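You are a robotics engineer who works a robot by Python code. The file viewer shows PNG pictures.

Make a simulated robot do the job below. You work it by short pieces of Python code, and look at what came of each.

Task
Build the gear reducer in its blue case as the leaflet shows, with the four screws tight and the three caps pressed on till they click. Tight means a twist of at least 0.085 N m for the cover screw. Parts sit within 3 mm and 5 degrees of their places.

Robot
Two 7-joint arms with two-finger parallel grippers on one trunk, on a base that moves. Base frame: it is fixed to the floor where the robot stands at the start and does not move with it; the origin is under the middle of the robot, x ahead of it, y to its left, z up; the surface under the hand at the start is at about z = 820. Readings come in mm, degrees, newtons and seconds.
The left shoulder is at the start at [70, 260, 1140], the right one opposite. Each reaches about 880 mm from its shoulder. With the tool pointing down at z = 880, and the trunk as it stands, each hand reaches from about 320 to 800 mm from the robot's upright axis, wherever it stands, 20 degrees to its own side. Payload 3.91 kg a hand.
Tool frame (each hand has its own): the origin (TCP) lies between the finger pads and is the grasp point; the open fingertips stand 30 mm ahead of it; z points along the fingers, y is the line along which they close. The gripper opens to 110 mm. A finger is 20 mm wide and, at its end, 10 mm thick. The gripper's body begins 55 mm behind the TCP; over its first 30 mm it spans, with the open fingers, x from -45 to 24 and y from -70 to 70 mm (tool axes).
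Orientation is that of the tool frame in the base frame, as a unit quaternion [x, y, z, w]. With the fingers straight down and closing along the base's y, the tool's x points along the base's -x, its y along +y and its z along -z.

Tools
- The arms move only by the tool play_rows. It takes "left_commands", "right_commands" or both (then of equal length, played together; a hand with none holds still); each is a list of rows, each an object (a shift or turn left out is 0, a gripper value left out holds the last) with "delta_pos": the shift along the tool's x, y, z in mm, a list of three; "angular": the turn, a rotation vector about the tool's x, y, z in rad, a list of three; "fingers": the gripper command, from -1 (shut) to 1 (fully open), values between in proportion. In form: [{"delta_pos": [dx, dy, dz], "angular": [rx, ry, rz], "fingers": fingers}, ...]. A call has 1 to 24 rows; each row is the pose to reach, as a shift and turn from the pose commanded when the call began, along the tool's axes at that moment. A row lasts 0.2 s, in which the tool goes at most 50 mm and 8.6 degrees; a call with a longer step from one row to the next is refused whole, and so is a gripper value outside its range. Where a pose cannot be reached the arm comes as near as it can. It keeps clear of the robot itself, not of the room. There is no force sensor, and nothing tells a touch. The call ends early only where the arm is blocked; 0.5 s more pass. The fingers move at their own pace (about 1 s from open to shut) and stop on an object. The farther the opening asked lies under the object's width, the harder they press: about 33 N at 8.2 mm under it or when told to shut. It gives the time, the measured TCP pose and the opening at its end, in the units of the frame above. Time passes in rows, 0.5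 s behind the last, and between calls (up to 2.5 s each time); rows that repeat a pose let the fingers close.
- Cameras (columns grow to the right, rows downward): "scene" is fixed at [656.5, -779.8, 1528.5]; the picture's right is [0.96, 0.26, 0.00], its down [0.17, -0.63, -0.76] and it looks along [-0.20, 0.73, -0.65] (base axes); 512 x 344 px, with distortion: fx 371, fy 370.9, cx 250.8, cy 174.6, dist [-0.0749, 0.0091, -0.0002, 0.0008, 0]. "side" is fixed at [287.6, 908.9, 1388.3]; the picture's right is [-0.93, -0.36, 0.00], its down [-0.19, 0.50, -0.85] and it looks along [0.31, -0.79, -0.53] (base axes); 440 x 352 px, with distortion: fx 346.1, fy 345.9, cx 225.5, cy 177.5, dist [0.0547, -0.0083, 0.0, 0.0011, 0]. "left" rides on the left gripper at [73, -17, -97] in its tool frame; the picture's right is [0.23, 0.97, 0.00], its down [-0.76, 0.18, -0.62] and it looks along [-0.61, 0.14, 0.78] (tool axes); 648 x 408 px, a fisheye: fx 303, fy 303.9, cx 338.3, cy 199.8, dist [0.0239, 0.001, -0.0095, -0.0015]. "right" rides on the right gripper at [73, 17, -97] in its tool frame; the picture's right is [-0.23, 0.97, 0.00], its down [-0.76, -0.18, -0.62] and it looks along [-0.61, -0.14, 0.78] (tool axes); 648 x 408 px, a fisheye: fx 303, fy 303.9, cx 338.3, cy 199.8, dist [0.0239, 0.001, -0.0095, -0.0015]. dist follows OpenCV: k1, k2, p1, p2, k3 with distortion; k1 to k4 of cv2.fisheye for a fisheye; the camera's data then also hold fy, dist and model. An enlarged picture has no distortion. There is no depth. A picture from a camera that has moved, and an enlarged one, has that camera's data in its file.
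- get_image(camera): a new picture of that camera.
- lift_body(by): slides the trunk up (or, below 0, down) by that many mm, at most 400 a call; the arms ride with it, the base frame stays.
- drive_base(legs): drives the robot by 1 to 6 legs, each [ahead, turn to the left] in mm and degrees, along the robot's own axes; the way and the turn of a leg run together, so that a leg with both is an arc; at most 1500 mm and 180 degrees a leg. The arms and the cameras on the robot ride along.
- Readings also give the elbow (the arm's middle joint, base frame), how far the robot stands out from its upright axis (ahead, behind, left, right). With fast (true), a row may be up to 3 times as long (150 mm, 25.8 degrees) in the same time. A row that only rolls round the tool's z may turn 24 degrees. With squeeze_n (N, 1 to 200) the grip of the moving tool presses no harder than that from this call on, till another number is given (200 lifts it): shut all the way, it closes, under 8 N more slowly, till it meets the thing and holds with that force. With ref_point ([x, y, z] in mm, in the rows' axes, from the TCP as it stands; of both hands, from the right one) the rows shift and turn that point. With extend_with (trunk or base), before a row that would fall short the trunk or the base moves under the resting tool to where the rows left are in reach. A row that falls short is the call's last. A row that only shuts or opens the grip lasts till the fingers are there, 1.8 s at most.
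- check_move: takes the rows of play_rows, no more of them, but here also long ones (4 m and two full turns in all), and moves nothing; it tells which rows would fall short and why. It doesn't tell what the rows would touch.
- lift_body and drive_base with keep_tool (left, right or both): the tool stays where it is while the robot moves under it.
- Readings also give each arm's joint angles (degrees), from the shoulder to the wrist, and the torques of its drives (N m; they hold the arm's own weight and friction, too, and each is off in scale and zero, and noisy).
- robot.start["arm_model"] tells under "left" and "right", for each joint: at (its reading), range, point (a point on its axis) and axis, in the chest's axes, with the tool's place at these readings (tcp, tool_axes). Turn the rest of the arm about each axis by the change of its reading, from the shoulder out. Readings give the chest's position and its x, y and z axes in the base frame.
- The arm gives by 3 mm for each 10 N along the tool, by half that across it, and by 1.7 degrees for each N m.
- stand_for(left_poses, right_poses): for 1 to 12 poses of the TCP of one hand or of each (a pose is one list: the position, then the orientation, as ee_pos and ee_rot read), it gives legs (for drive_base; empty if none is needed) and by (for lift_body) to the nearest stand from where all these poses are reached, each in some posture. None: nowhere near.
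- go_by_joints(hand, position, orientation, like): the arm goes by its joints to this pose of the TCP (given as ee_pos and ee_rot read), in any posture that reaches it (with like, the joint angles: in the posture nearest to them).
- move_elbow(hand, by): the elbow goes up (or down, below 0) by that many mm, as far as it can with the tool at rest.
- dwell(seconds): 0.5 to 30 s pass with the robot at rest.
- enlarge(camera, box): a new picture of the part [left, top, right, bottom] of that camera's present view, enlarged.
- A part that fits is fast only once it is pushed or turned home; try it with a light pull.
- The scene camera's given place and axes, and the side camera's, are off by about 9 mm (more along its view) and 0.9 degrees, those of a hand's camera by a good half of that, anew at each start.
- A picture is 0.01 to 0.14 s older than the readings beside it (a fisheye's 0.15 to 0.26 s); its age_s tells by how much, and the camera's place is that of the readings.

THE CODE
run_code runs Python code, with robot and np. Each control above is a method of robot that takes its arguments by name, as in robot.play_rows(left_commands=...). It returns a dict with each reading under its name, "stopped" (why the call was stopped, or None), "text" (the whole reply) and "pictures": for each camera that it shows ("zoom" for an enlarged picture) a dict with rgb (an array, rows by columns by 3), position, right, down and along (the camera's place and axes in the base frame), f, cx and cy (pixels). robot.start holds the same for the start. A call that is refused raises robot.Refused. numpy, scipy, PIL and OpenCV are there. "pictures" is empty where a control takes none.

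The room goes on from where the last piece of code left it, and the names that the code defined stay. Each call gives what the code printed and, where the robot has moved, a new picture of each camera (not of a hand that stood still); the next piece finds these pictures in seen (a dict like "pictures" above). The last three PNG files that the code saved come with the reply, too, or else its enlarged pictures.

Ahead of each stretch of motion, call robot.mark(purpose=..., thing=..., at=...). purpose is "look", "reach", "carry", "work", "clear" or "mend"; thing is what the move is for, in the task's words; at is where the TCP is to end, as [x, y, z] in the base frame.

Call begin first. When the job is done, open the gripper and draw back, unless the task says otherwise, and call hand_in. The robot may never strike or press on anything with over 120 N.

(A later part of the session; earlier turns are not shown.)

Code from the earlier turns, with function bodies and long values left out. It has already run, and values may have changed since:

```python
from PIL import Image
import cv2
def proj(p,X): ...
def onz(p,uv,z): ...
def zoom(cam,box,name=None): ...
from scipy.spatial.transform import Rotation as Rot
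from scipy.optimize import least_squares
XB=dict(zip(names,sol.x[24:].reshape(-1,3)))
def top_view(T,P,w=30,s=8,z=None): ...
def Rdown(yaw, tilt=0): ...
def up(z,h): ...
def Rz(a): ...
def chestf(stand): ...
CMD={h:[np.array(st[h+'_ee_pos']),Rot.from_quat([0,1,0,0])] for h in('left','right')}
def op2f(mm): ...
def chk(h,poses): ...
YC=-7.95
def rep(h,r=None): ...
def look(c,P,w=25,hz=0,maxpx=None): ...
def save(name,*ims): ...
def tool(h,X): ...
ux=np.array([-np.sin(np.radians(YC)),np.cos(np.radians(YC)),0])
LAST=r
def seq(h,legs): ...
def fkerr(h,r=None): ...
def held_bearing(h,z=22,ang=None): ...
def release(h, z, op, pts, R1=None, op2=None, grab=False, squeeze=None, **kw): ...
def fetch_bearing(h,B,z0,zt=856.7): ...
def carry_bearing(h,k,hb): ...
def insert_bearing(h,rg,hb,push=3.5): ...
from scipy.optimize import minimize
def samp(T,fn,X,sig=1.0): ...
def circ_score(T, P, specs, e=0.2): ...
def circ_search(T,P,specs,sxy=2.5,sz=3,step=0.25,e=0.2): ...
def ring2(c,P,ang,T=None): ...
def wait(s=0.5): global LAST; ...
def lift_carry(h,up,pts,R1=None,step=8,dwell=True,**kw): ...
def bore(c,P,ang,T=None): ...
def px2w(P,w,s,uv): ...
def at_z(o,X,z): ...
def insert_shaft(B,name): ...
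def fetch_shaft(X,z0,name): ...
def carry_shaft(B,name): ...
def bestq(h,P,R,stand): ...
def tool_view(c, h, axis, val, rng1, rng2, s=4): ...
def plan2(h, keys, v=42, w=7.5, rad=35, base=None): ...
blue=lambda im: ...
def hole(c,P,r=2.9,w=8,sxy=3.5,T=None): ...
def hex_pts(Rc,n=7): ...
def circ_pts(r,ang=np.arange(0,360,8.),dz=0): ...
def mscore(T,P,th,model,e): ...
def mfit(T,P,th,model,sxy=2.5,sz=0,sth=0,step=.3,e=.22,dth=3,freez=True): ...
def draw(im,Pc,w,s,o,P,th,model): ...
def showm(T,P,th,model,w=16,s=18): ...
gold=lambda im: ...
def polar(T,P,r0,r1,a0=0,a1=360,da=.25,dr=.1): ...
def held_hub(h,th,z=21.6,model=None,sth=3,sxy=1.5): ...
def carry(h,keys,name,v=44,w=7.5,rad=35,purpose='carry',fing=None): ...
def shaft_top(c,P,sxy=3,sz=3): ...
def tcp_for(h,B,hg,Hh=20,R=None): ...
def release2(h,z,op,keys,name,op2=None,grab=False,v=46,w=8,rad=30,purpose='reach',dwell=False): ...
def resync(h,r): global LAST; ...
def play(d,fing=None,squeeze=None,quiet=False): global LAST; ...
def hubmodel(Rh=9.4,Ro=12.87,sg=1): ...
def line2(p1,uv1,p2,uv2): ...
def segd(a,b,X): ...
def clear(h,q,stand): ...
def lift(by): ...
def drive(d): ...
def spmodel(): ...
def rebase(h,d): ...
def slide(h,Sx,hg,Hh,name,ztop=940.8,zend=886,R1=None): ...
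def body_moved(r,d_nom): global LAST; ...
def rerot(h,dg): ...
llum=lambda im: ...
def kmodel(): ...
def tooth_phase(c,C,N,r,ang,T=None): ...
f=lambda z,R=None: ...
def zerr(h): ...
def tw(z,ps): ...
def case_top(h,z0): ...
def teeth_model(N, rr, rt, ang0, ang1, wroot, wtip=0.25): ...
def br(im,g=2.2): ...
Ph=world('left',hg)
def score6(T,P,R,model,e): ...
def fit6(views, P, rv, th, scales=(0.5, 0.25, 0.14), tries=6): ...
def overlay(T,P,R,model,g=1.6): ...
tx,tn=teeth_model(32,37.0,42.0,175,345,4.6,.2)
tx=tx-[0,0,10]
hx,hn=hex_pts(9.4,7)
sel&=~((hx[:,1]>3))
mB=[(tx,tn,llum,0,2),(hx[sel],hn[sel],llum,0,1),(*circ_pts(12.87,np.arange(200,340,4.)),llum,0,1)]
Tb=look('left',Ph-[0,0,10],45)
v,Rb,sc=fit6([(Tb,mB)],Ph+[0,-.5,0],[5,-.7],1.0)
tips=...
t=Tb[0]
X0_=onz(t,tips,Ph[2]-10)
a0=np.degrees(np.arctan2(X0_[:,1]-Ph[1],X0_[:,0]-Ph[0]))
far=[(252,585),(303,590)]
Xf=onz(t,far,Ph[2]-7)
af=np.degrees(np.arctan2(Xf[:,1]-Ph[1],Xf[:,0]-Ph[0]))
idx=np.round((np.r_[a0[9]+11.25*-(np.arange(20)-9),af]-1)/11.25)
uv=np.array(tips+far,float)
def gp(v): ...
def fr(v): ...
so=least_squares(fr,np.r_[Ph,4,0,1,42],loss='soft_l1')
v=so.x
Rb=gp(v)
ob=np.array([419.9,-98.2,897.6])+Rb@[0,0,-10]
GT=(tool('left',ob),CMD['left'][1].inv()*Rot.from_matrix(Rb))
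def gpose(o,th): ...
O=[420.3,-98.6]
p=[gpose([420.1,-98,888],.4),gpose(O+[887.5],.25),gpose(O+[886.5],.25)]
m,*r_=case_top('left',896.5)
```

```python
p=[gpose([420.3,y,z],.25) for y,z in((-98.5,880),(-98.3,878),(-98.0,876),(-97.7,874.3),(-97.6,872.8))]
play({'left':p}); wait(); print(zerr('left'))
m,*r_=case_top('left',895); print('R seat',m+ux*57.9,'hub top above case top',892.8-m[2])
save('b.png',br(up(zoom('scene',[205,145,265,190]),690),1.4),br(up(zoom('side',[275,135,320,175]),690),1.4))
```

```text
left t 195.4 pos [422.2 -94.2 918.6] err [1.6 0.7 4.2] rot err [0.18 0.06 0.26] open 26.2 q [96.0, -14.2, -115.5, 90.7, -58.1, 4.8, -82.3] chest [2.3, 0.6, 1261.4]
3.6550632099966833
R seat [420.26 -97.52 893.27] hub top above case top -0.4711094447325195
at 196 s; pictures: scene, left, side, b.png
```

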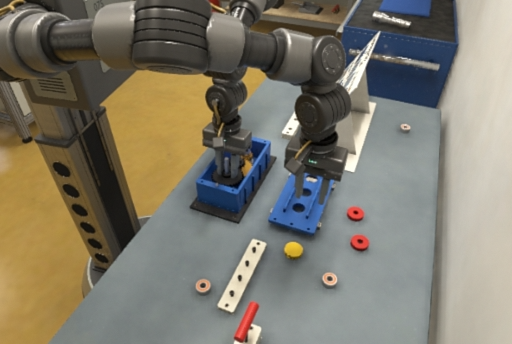

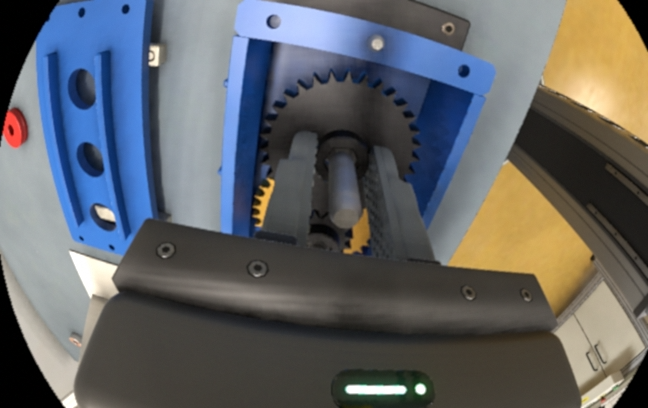

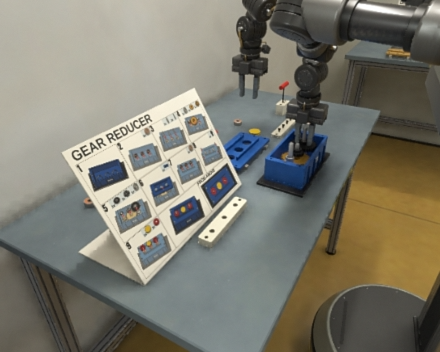

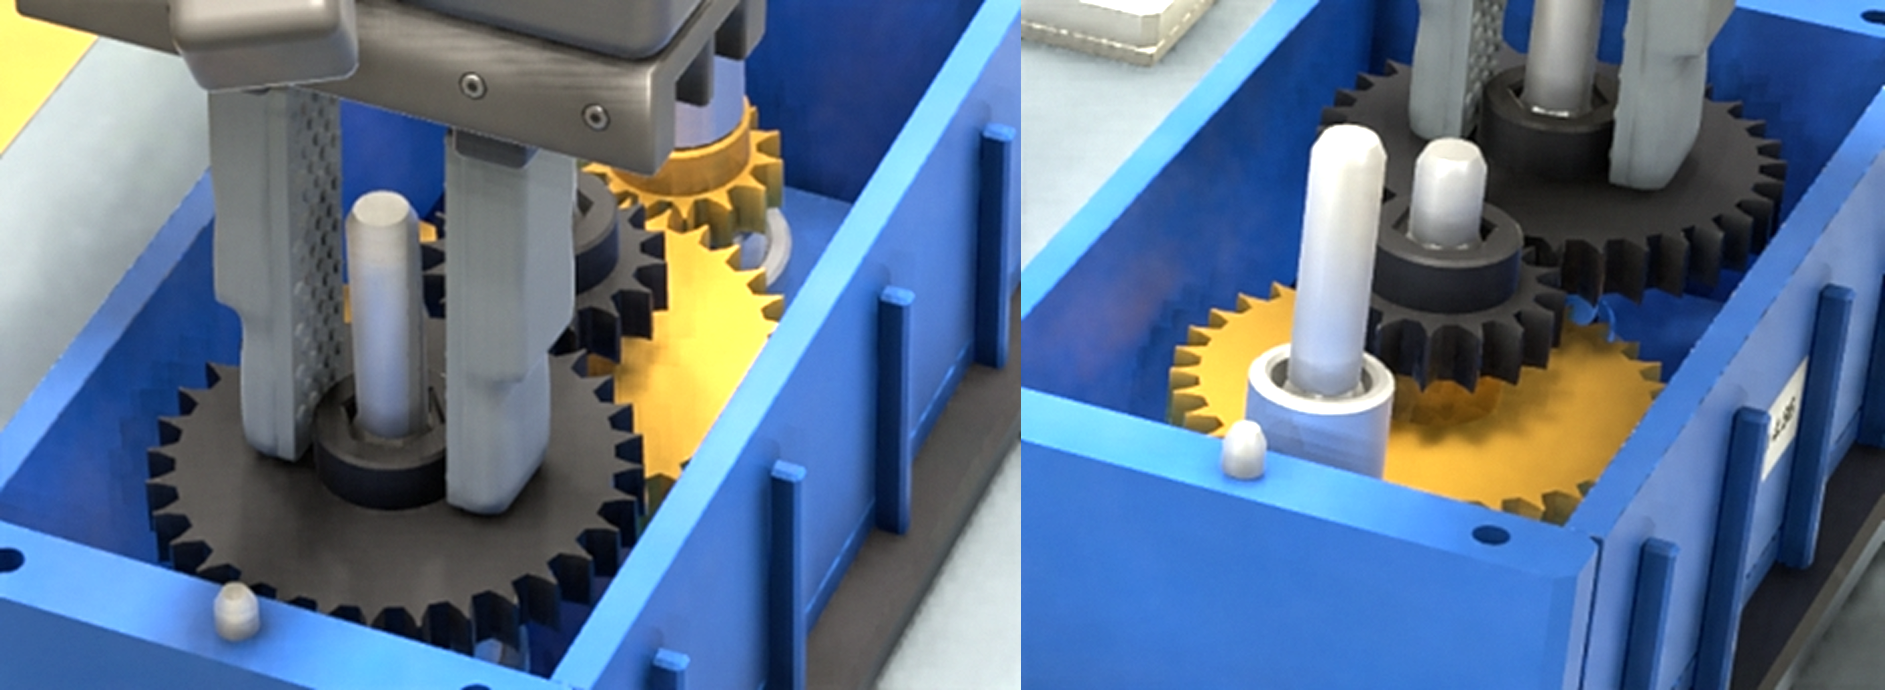

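```python
import inspect, types
names=[k for k,v in list(globals().items()) if isinstance(v,types.FunctionType)]
print(names)
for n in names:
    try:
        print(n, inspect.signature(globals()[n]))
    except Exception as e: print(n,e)
print(CMD['left'][0],CMD['left'][1].as_rotvec(degrees=True),CMD['right'][0])
print({k:(v if not isinstance(v,(dict,str)) else '...') for k,v in LAST.items()})
```

```text
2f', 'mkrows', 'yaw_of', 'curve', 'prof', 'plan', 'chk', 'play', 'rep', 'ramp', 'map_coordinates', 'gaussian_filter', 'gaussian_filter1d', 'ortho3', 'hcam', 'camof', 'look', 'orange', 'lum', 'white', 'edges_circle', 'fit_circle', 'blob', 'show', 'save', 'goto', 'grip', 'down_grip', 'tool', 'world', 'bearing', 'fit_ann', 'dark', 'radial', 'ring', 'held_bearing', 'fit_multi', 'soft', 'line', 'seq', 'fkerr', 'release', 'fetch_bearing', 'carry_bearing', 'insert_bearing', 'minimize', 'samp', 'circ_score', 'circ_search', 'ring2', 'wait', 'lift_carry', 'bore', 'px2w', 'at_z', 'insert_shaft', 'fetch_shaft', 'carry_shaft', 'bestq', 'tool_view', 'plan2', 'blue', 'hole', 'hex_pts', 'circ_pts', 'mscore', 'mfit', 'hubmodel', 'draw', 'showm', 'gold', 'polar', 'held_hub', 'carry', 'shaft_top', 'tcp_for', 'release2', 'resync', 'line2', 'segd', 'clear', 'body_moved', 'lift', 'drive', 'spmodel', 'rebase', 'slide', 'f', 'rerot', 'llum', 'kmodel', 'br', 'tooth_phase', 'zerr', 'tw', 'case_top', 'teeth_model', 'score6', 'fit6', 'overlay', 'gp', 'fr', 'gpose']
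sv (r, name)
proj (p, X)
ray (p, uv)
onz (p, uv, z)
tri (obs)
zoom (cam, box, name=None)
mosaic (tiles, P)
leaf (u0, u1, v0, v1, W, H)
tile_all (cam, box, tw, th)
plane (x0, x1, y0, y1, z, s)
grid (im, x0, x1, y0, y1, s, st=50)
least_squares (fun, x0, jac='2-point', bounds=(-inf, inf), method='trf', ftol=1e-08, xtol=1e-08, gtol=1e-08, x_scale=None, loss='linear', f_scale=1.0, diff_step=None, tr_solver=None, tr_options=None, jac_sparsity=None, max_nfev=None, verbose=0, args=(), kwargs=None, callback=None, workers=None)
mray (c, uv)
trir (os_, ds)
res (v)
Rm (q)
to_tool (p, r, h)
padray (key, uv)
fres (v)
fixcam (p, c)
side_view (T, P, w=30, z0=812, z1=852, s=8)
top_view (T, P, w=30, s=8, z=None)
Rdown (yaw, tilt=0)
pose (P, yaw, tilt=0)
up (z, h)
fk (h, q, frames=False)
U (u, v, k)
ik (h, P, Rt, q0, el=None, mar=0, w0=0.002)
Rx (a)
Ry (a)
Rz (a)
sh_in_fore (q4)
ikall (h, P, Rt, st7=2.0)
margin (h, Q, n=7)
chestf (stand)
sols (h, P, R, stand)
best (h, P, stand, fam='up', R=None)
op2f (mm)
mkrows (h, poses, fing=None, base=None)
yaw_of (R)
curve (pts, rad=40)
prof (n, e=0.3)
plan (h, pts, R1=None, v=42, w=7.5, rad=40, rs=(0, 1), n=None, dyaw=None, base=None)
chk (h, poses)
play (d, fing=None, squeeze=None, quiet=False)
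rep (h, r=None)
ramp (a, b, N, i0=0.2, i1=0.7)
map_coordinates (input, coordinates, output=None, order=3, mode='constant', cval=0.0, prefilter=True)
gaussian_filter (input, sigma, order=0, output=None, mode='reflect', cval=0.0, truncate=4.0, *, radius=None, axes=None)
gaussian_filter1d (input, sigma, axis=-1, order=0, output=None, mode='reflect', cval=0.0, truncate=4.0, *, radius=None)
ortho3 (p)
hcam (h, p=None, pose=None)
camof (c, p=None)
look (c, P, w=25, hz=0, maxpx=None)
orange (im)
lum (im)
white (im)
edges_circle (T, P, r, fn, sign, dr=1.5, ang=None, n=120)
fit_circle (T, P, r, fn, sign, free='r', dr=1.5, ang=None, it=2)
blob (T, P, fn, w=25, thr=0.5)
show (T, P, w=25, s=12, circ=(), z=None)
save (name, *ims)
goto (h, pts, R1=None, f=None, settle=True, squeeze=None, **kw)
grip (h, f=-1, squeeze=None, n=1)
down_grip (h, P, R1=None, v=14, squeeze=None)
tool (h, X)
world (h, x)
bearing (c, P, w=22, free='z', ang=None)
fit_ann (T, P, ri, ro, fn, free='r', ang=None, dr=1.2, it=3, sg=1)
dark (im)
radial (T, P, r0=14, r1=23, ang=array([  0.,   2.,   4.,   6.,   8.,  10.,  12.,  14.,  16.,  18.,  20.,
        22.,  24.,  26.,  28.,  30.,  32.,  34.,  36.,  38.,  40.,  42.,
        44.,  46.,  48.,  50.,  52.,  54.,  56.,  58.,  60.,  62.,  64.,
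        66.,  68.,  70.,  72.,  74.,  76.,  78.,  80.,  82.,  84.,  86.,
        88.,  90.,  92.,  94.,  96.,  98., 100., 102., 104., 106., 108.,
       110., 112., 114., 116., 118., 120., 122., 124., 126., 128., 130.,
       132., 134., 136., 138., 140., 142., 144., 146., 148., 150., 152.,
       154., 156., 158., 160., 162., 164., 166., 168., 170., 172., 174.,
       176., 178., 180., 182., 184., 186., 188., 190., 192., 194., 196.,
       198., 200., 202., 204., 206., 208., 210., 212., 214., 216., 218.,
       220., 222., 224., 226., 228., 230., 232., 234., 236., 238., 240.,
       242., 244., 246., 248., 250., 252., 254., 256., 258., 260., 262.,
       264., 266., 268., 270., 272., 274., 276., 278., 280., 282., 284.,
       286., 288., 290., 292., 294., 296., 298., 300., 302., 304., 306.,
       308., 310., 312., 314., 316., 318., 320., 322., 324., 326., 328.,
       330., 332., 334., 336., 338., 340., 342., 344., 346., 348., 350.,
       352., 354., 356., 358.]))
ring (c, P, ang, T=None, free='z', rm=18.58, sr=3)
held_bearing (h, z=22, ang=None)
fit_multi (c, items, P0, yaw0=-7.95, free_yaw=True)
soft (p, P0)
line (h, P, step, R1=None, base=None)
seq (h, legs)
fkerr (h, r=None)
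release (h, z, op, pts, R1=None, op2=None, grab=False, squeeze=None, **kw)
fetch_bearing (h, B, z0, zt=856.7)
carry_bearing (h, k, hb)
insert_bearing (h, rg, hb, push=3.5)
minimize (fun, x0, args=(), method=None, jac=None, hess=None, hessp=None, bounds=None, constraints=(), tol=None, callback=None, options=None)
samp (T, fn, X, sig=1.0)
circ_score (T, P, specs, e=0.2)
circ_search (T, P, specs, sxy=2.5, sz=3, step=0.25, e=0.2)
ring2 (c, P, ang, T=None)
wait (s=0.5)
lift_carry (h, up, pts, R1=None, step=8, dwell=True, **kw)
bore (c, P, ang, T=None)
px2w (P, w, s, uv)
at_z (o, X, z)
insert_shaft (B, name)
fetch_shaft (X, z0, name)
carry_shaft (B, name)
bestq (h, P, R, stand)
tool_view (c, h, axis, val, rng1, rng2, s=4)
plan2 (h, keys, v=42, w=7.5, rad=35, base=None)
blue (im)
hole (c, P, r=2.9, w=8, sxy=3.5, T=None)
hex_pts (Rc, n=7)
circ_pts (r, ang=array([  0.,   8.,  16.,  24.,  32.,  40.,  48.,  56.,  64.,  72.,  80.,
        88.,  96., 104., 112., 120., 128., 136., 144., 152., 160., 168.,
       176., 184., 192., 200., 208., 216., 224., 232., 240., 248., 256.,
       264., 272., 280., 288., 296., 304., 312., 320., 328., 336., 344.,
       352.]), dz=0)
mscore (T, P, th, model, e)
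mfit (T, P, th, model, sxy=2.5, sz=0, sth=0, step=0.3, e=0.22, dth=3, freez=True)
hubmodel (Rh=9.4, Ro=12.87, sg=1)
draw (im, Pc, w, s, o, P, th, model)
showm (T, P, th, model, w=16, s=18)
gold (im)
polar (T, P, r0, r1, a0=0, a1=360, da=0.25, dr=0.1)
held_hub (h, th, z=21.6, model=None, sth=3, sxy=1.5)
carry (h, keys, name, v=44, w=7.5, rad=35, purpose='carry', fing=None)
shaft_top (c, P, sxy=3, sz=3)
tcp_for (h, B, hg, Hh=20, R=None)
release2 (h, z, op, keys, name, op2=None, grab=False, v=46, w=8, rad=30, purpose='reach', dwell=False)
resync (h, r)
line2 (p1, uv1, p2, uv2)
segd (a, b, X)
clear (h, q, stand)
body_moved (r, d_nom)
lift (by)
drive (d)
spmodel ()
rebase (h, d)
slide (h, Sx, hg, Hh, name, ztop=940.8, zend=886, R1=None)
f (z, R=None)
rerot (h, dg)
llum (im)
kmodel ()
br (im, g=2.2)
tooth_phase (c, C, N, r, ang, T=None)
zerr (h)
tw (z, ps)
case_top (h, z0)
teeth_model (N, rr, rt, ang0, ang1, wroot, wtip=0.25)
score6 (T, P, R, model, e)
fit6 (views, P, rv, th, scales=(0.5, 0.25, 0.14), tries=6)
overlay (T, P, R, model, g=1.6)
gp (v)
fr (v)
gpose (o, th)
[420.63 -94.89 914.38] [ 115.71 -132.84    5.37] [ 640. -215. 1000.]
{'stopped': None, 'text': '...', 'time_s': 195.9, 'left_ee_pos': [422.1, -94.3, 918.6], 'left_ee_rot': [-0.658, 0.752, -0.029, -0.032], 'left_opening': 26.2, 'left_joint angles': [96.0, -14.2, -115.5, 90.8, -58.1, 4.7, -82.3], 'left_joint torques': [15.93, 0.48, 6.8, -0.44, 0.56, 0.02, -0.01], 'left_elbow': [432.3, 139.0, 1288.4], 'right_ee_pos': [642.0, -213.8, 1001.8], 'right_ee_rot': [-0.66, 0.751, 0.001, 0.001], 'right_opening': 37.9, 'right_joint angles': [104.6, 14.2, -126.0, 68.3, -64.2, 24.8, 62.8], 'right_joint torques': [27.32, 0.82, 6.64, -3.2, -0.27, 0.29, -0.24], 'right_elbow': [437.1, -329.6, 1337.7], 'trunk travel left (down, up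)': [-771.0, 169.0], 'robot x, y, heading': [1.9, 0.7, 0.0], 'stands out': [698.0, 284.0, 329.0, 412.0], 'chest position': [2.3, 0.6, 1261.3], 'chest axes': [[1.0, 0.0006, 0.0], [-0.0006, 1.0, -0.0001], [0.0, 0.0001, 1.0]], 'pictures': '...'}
at 196 s; pictures: none, as the robot has not moved
```

```python
import dis
for c in ['scene','side','right','left']:
    r=robot.get_image(camera=c); p=r['pictures'][c]
    globals()['im_'+c]=p
save('a.png',cv2.resize(im_scene['rgb'],None,fx=2,fy=2,interpolation=cv2.INTER_CUBIC),cv2.resize(im_side['rgb'],None,fx=2,fy=2,interpolation=cv2.INTER_CUBIC))
save('b.png',cv2.resize(im_right['rgb'],None,fx=2,fy=2,interpolation=cv2.INTER_CUBIC))
save('c.png',cv2.resize(im_left['rgb'],None,fx=2,fy=2,interpolation=cv2.INTER_CUBIC))
import os
print(sorted(os.listdir('.'))[:200])
print({k:np.round(v,1).tolist() for k,v in XB.items()})
```

```text
['.link', '.mark', '.new', '.shown', 'a.png', 'b.png', 'c.png', 'leaf.png', 'leaf34.png', 'leaf56.png', 'now.json', 'pads.png', 'pics', 'printed.txt', 'top_l.png', 'top_r.png', 'top_sc.png', 'top_sd.png', 'z1.png', 'z2.png', 'z3.png', 'zl1.png', 'zl2.png', 'zr1.png']
{'bA': [403.0, -239.2, 834.2], 'bB': [431.4, -318.1, 834.2], 'bC': [456.3, -388.5, 834.2], 'bD': [367.1, -307.5, 834.2], 'bE': [712.4, -305.1, 834.2], 'bF': [897.2, 334.3, 834.2], 'sp1': [775.8, -303.6, 839.7], 'sp2': [807.9, 71.7, 838.9], 'ycap': [623.6, -244.9, 830.8], 'rcap1': [771.1, -183.6, 830.1], 'cvFL': [677.1, 26.6, 842.6], 'cvML': [635.4, 32.5, 842.6], 'cvNL': [593.8, 38.1, 842.6], 'cvFR': [647.5, -186.7, 842.6], 'cvMR': [606.0, -181.1, 842.6], 'cvNR': [564.4, -175.3, 842.6], 'csFL': [484.1, 53.3, 897.6], 'csNL': [400.9, 64.8, 897.6], 'csFR': [454.6, -160.1, 897.6], 'csNR': [371.4, -148.5, 897.6], 'srL': [541.2, -249.8, 830.9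], 'srR': [517.7, -418.2, 830.9], 'shR': [526.8, 195.7, 838.7], 'ringL': [437.1, 21.2, 842.9], 'ringM': [429.0, -37.7, 842.8], 'ringR': [420.9, -96.9, 842.9], 'gBig': [451.6, 458.5, 838.6], 'gSm': [388.3, 290.2, 839.5], 'kBig': [891.9, 207.1, 838.7], 'kSm': [854.9, -206.4, 840.7], 'krL': [581.7, -467.1, 863.1], 'shaftR': [530.5, 220.0, 926.2], 'shaftM': [538.5, 277.7, 897.0], 'shaftL': [546.5, 334.9, 926.1], 'plFL': [499.8, 72.3, 828.5], 'plNL': [391.0, 87.7, 828.7], 'plNR': [355.3, -167.4, 828.4], 'rcap2': [755.6, -93.4, 830.4]}
at 196 s; pictures: a.png, b.png, c.png
```

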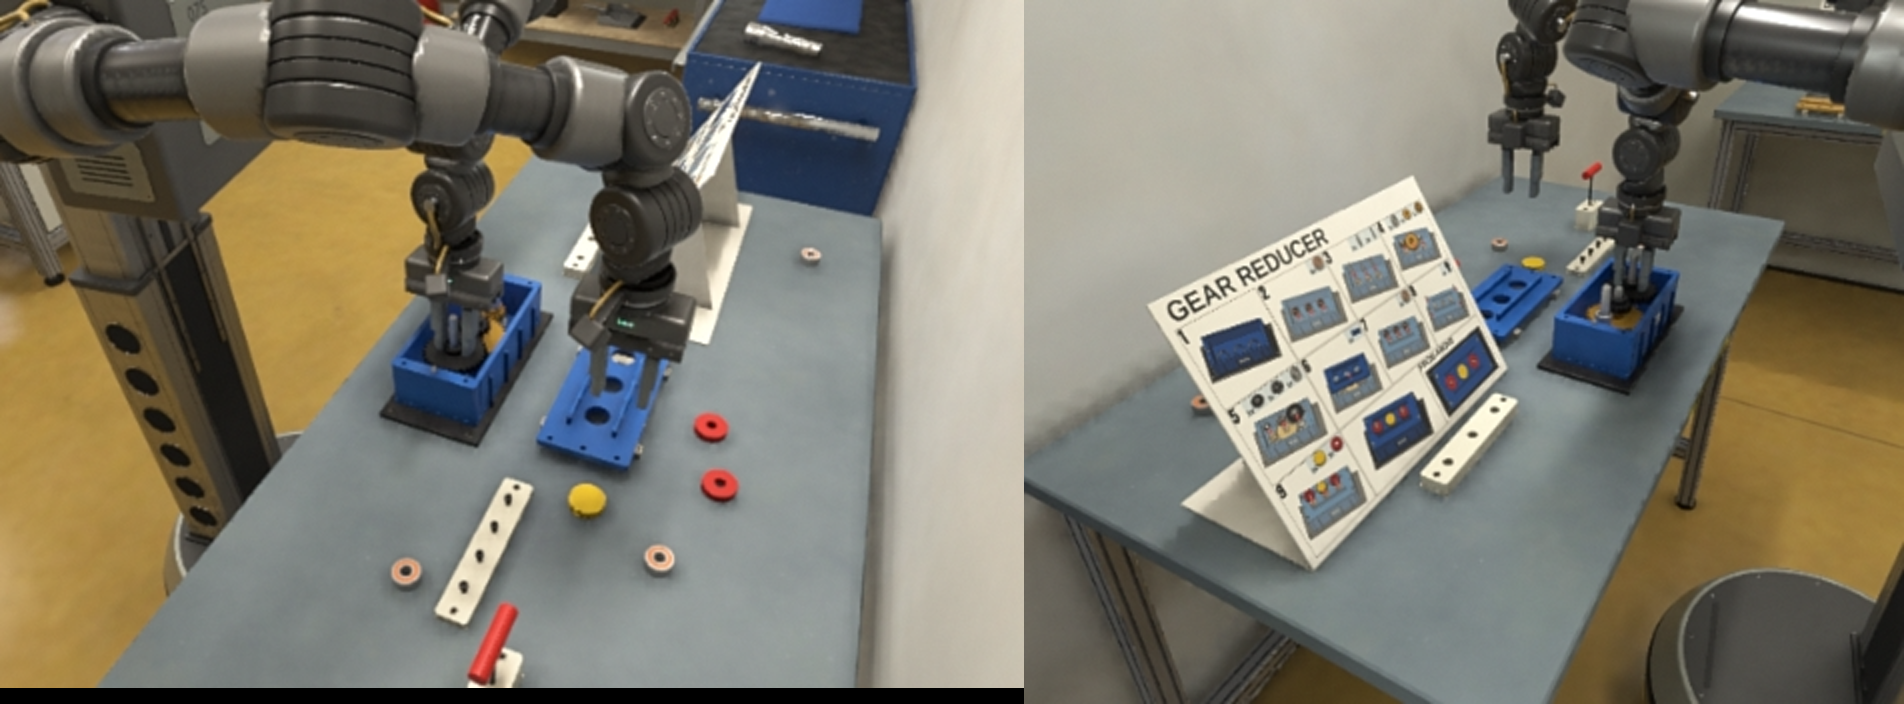

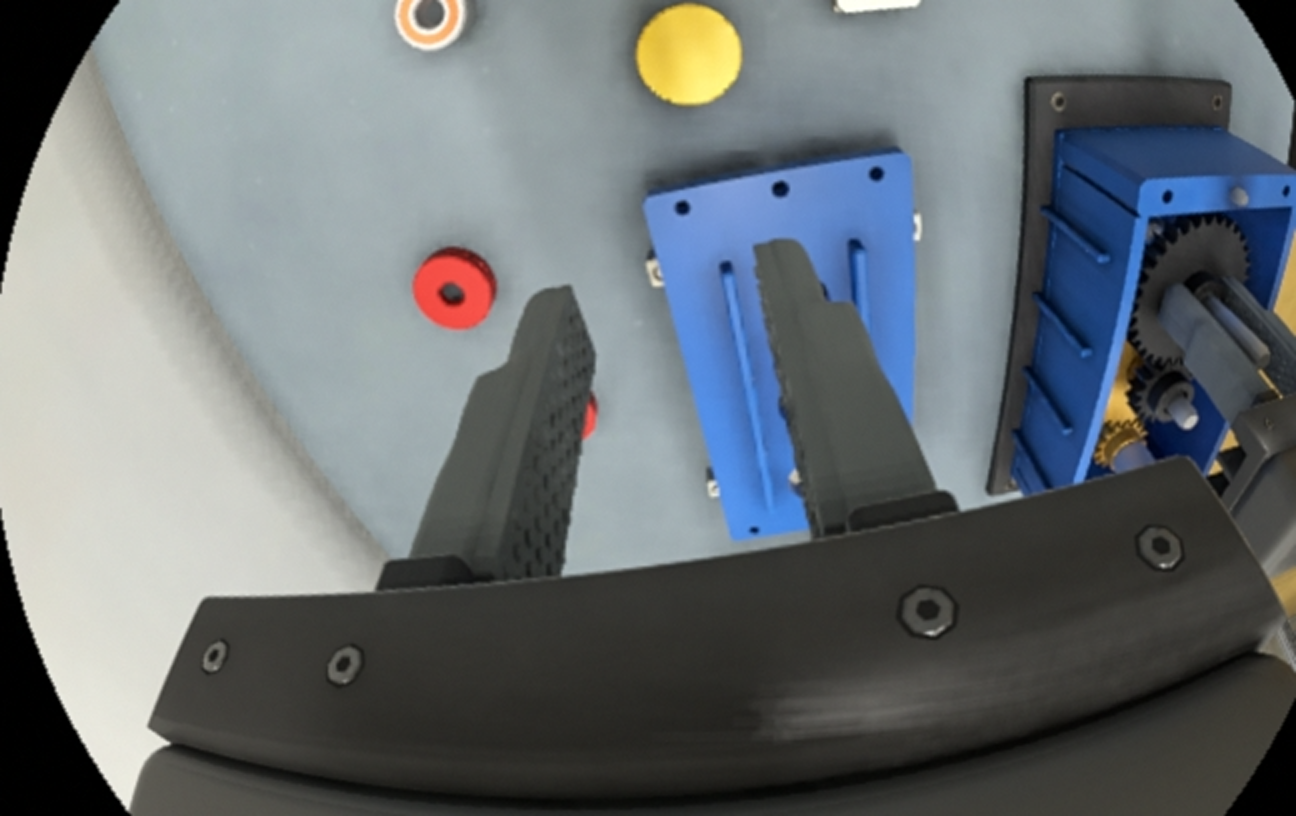

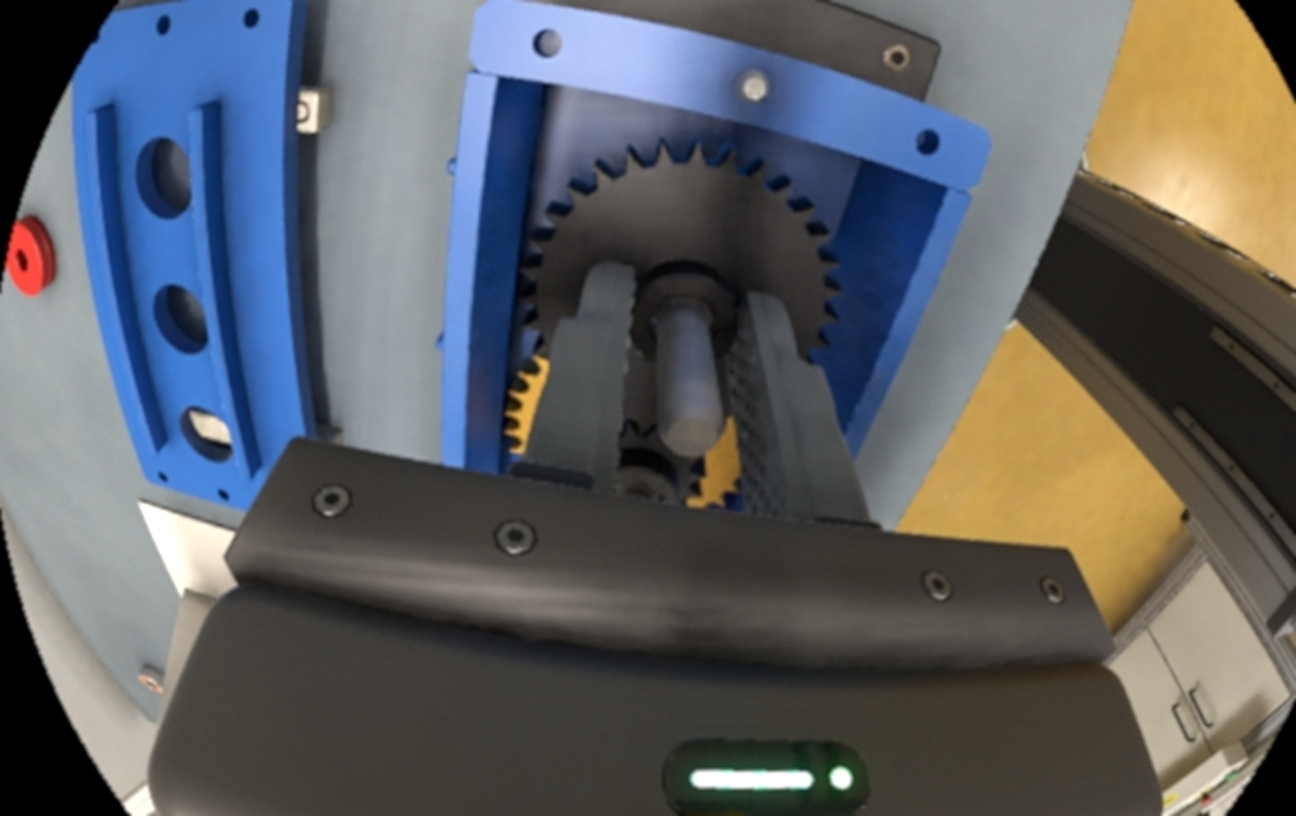

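```python
cvC=(XB['cvML']+XB['cvMR'])/2
T=look('left',cvC,w=125,maxpx=110)
print(len(T))
Tr=look('right',XB['cvMR']+[0,20,0],w=75,maxpx=110)
Ts=look('scene',cvC,w=125,maxpx=86)
a=top_view(T,cvC,w=130,s=3); b=top_view(Tr,cvC,w=130,s=3); c=top_view(Ts,cvC,w=130,s=3)
save('a.png',a,b,c)
print(Image.open('leaf.png').size)
```

```text
9
(1400, 1150)
at 196 s; pictures: none, as the robot has not moved
```

View leaf.png

```text
The path leaf.png is not an absolute path, it should start with `/`. Maybe you meant /leaf.png?
```

```python
print(os.getcwd())
save('v1.png',a,b,c)
Image.open('leaf.png').save('v2.png')
```

```text
/workdir/runs/start0
at 196 s; pictures: v2.png
```

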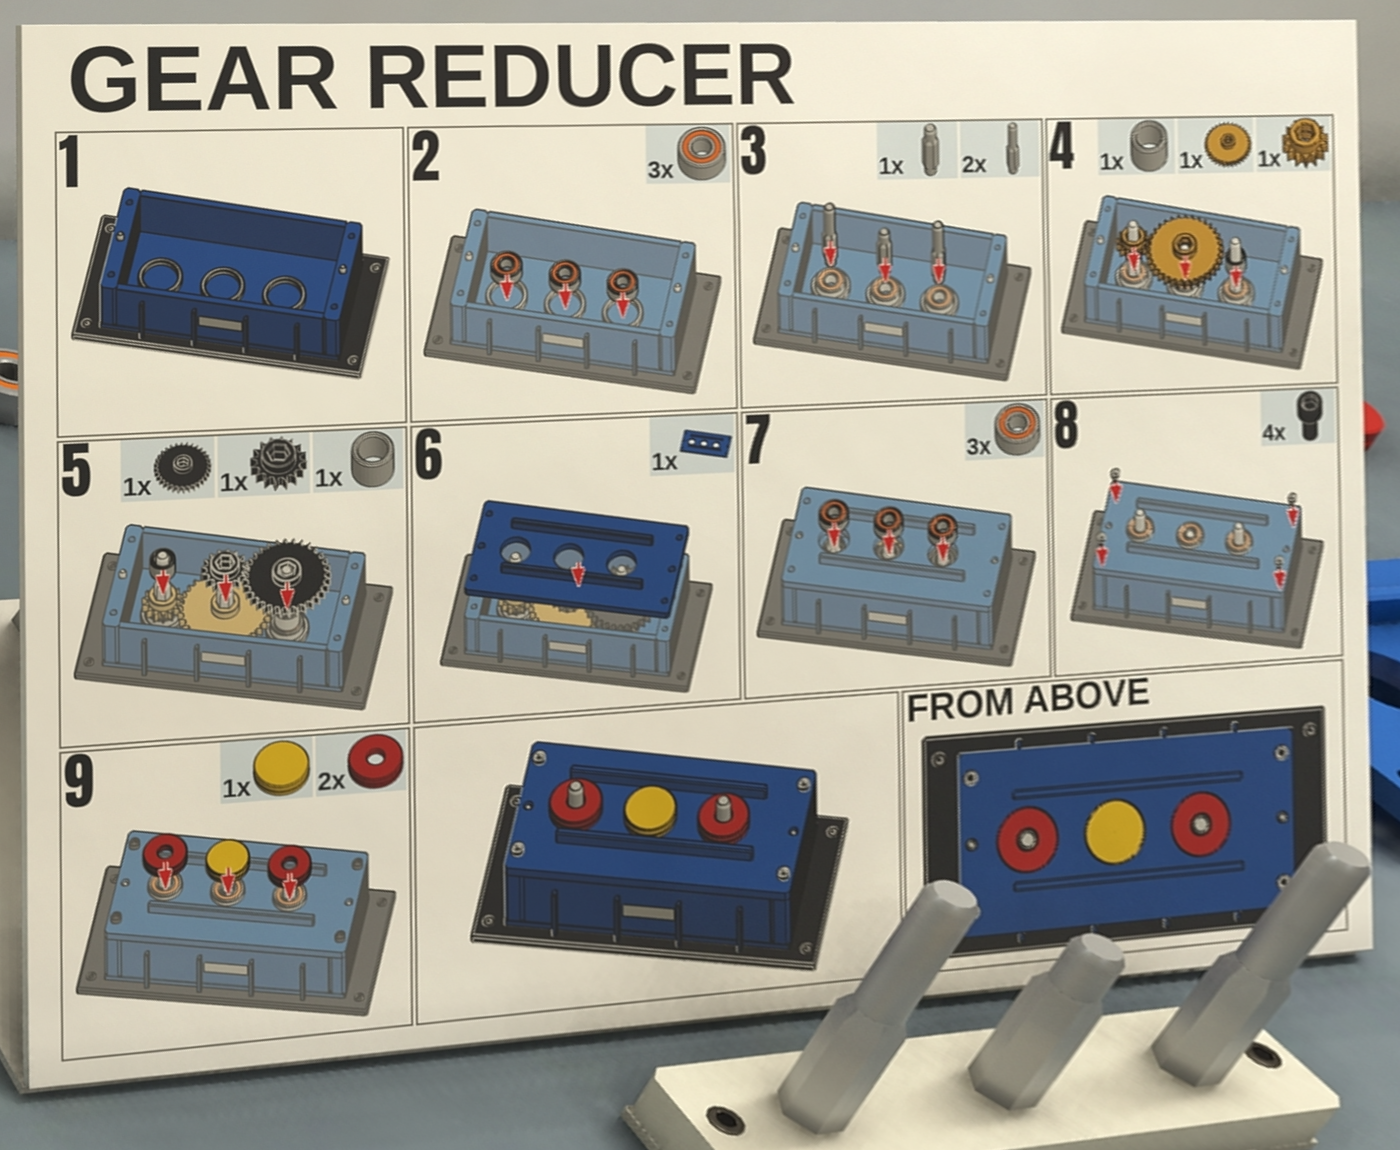

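```python
save('a.png',a,b)
save('b.png',c)
```

```text
at 196 s; pictures: a.png, b.png
```

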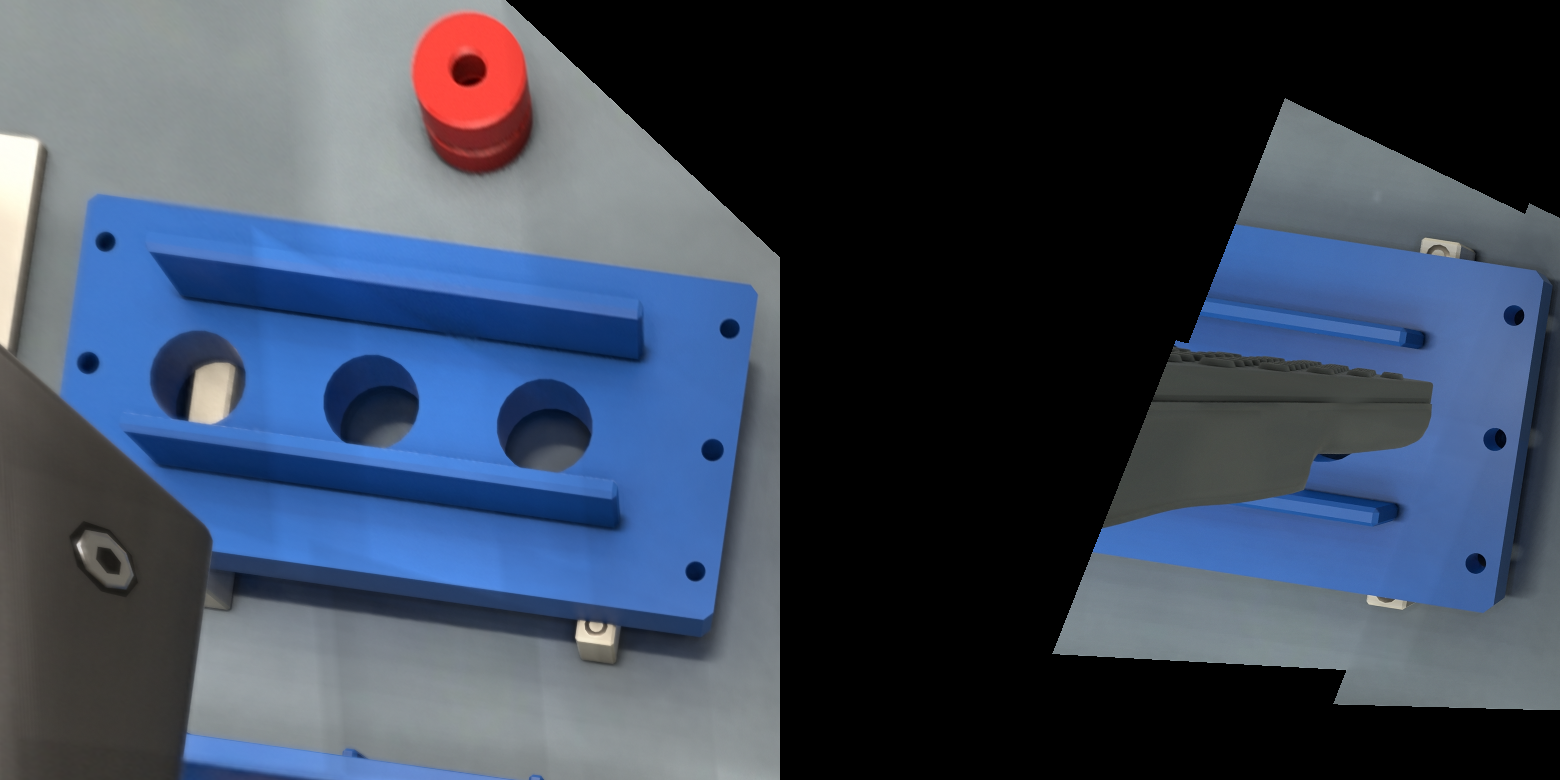

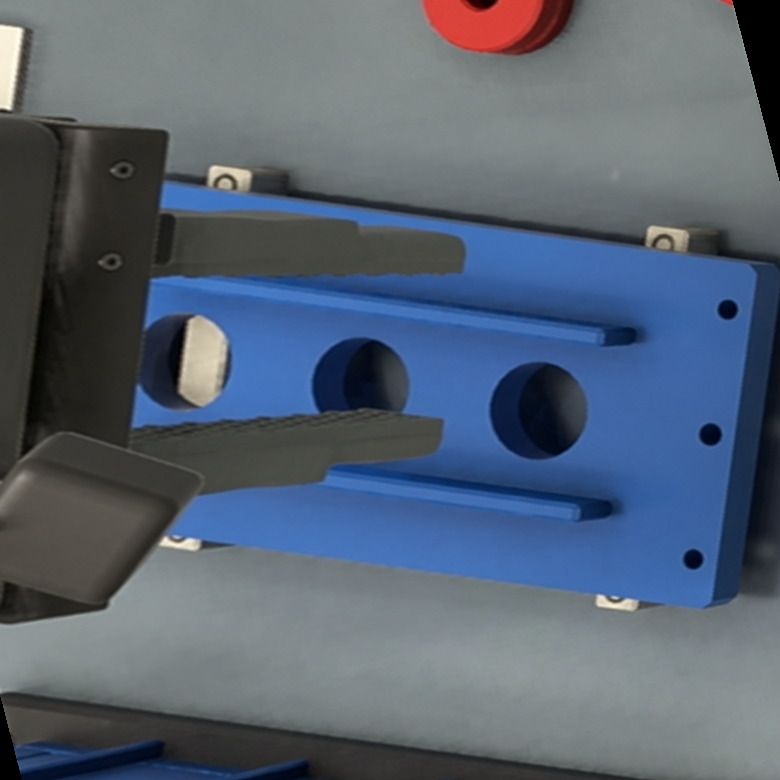

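```python
dis.dis(chestf); dis.dis(bestq)
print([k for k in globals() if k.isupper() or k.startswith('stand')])
```

```text
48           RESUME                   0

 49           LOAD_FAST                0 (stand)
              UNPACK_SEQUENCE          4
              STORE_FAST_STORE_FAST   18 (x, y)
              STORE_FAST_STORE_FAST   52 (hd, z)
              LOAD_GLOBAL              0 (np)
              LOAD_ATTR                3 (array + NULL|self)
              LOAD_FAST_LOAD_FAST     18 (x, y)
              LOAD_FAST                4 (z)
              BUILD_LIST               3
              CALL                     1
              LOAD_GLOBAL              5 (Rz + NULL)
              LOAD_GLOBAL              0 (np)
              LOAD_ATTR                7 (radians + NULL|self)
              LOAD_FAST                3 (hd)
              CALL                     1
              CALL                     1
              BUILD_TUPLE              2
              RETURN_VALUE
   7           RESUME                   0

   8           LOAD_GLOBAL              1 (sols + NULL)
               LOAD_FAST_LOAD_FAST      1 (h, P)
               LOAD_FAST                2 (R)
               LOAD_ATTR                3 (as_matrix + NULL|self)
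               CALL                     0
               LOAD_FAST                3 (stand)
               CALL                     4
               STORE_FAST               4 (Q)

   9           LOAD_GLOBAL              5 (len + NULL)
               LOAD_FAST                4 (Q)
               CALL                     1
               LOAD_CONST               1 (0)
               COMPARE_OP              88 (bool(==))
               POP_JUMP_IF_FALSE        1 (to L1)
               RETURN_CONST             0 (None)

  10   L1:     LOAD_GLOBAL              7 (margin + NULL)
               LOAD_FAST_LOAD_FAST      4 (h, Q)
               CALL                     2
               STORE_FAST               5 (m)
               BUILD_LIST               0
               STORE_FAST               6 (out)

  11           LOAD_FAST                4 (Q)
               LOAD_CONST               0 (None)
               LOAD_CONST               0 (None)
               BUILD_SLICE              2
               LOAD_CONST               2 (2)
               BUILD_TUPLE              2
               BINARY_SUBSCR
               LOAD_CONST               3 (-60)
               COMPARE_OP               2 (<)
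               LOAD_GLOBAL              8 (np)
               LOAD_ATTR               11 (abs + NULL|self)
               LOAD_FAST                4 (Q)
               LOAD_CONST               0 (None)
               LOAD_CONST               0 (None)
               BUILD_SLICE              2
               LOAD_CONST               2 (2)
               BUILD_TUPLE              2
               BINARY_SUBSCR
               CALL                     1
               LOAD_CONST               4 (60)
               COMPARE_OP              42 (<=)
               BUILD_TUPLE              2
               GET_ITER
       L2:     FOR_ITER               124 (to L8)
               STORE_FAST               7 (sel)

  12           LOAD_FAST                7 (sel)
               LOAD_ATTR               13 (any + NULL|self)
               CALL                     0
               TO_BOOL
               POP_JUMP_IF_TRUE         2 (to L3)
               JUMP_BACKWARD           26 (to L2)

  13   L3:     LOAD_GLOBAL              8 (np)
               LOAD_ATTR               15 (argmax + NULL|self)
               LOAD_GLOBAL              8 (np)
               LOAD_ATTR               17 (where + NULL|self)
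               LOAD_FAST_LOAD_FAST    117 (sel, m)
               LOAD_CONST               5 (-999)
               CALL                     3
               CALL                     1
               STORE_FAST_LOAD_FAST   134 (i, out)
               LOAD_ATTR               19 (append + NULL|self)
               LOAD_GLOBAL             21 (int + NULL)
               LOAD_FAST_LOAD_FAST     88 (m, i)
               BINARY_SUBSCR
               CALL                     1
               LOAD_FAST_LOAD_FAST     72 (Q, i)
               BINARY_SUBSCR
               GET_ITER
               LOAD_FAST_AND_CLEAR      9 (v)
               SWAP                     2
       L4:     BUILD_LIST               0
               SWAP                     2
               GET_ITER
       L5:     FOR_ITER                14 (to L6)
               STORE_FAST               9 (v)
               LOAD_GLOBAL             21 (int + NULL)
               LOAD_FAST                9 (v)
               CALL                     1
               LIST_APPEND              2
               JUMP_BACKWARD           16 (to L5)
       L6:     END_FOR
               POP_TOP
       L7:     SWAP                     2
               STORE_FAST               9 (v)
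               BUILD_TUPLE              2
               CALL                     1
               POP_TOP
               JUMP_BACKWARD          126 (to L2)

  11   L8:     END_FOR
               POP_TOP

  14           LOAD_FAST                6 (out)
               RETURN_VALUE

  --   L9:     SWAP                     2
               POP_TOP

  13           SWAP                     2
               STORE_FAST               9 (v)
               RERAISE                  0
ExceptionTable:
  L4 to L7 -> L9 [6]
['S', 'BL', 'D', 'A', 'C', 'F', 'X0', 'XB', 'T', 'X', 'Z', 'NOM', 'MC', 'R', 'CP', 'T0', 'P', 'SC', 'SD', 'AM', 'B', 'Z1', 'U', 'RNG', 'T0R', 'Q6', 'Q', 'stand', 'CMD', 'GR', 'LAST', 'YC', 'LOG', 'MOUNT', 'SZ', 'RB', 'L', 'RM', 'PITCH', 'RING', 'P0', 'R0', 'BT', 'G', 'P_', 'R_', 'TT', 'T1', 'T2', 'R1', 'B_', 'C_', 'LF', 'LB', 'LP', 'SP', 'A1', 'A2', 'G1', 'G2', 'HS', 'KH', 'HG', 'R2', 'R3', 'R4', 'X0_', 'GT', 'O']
at 196 s; pictures: none, as the robot has not moved
```

```python
R82=Rdown(YC+90)
tg={'cover':(620.7,-74.3,874),'covcase':(427.7,-47.6,940),'covhi':(427.7,-47.6,1000),'bL':(437.4,21.7,935),'bR':(420.5,-96.5,935),'bC':(456,-388,857),'bE':(712,-305,857),'ycap':(624,-245,852),'rc1':(771,-184,852),'rc2':(756,-93,852),'sNL':(401,65,940),'sNR':(371,-148,940),'sFL':(484,53,940),'key':(578,-495,950),'keyNL':(401,65,1040),'keyNR':(371,-148,1040),'rack':(530,-334,865)}
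for st in [(0,0,0,1260),(0,0,0,1180),(50,0,0,1260),(50,0,0,1200),(100,0,0,1260),(100,0,0,1200)]:
    out=[]
    for k,P in tg.items():
        b=bestq('right',np.array(P,float),R82,st)
        out.append(f"{k}:{None if not b else [x[0] for x in b]}")
    print(st,' '.join(out))
```

```text
(0, 0, 0, 1260) cover:[19, 7] covcase:[24, -31] covhi:[25, -31] bL:[16, -41] bR:[23, -24] bC:[24, -4] bE:[-15, 27] ycap:[24, 6] rc1:None rc2:None sNL:[11, -48] sNR:[6, -27] sFL:[13, -45] key:[18, 0] keyNL:[12, -48] keyNR:[7, -26] rack:[23, -8]
(0, 0, 0, 1180) cover:[20, -34] covcase:[25, -31] covhi:[26, -32] bL:[17, -40] bR:[21, -25] bC:[18, 5] bE:[-3, 21] ycap:[21, -14] rc1:None rc2:None sNL:[12, -49] sNR:[8, -25] sFL:[13, -45] key:[13, 5] keyNL:[13, -46] keyNR:[8, -19] rack:[19, -1]
(50, 0, 0, 1260) cover:[23, 0] covcase:[23, -34] covhi:[20, -37] bL:[16, -43] bR:[17, -26] bC:[19, -3] bE:[22, 18] ycap:[25, 0] rc1:None rc2:None sNL:[9, -51] sNR:[4, -23] sFL:[13, -46] key:[17, 5] keyNL:[11, -51] keyNR:[0, -20] rack:[22, -6]
(50, 0, 0, 1200) cover:[23, -29] covcase:[20, -37] covhi:[18, -33] bL:[17, -43] bR:[0, -42] bC:[19, 5] bE:[20, 3] ycap:[21, -12] rc1:[-16, 20] rc2:[-18, 13] sNL:[10, -51] sNR:[0, -20] sFL:[13, -46] key:[13, 10] keyNL:[12, -49] keyNR:[0, -20] rack:[20, 0]
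(100, 0, 0, 1260) cover:[24, -28] covcase:[15, -50] covhi:None bL:[12, -46] bR:[4, -42] bC:[20, -3] bE:[23, 4] ycap:[24, -13] rc1:[20, 22] rc2:[13, 16] sNL:[5, -56] sNR:[-3, -28] sFL:[12, -48] key:[15, 10] keyNL:[8, -56] keyNR:None rack:[22, -5]
(100, 0, 0, 1200) cover:[24, -27] covcase:None covhi:[10] bL:[14, -46] bR:[5, -30] bC:[13, -10] bE:[22, -11] ycap:[22, -10] rc1:[20, 9] rc2:[17, 11] sNL:[7, -56] sNR:None sFL:[12, -48] key:[13, 16] keyNL:[10, -53] keyNR:None rack:[16, 1]
at 196 s; pictures: none, as the robot has not moved
```

```python
P,R=CMD['left']
P1=P+[0,0,4.0]
robot.mark(purpose='clear',thing='big black gear',at=[620.,330.,1168.])
play({'left':[(P1,R),(P1,R)]},{'left':[-1,op2f(40)]},quiet=True)
print(LAST['left_opening'])
pl=plan2('left',[(P1+[0,0,75],R),(np.array([440,120,1070.]),R82),(np.array([620,330,1168.]),R82)],v=46,w=7.5,rad=35)
pr=plan2('right',[(np.array([620.7,-84,985.]),R82),(np.array([620.7,-74.3,915.]),R82)],v=30,w=7.5,rad=60)
print(len(pl),len(pr))
n=len(pl); k=max(0,n-len(pr)); 
pr=[tuple(CMD['right'])]*k+pr
pl=pl+[pl[-1]]*(len(pr)-len(pl))
print(chk('left',pl)); print(chk('right',pr))
```

```text
40.7
18 10
every row is in reach
every row is in reach
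at 197 s; pictures: scene, left, side
```

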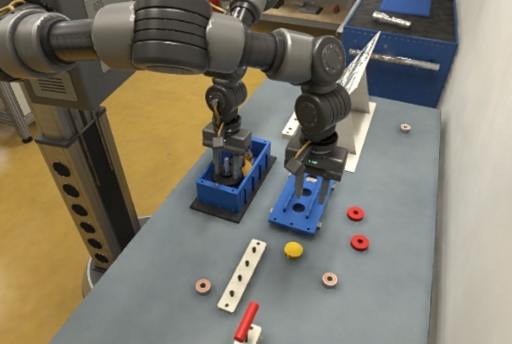

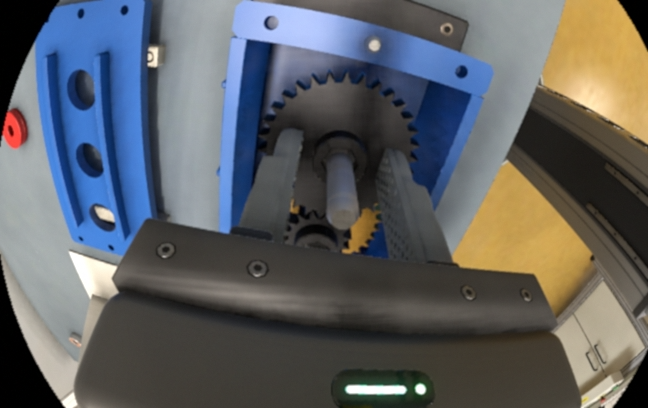

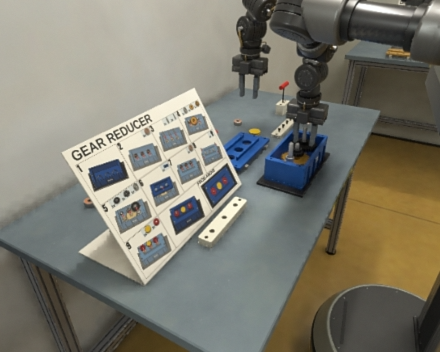

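```python
robot.mark(purpose='reach',thing='cover',at=[620.7,-74.3,915.])
n=len(pl)
fl=[op2f(40)]*6+list(np.linspace(op2f(40),op2f(46),n-6))
fr_=[op2f(38)]*k+list(np.linspace(op2f(38),op2f(84),5))+[op2f(84)]*(n-k-5)
play({'left':pl,'right':pr},{'left':[op2f(40)]*8+[op2f(46)]*(n-8),'right':fr_},quiet=True)
wait(); rep('left'); rep('right')
T=look('right',cvC,w=95,maxpx=110)
save('a.png',top_view(T,cvC,w=130,s=4))
```

```text
left t 201.8 pos [ 616.9  333.3 1169.1] err [-3.1  3.3  1.1] rot err [-0.06  0.25  0.08] open 45.5 q [124.2, 24.2, -131.6, 70.4, -76.8, 37.7, -148.8] chest [3.3, 0.7, 1261.4]
right t 201.8 pos [622.7 -72.6 917.2] err [2.  1.7 2.2] rot err [ 0.16 -0.01  0.41] open 84.1 q [93.6, -2.0, -122.2, 58.5, -63.2, 19.5, 71.7] chest [3.3, 0.7, 1261.4]
at 202 s; pictures: scene, right, left, side, a.png
```

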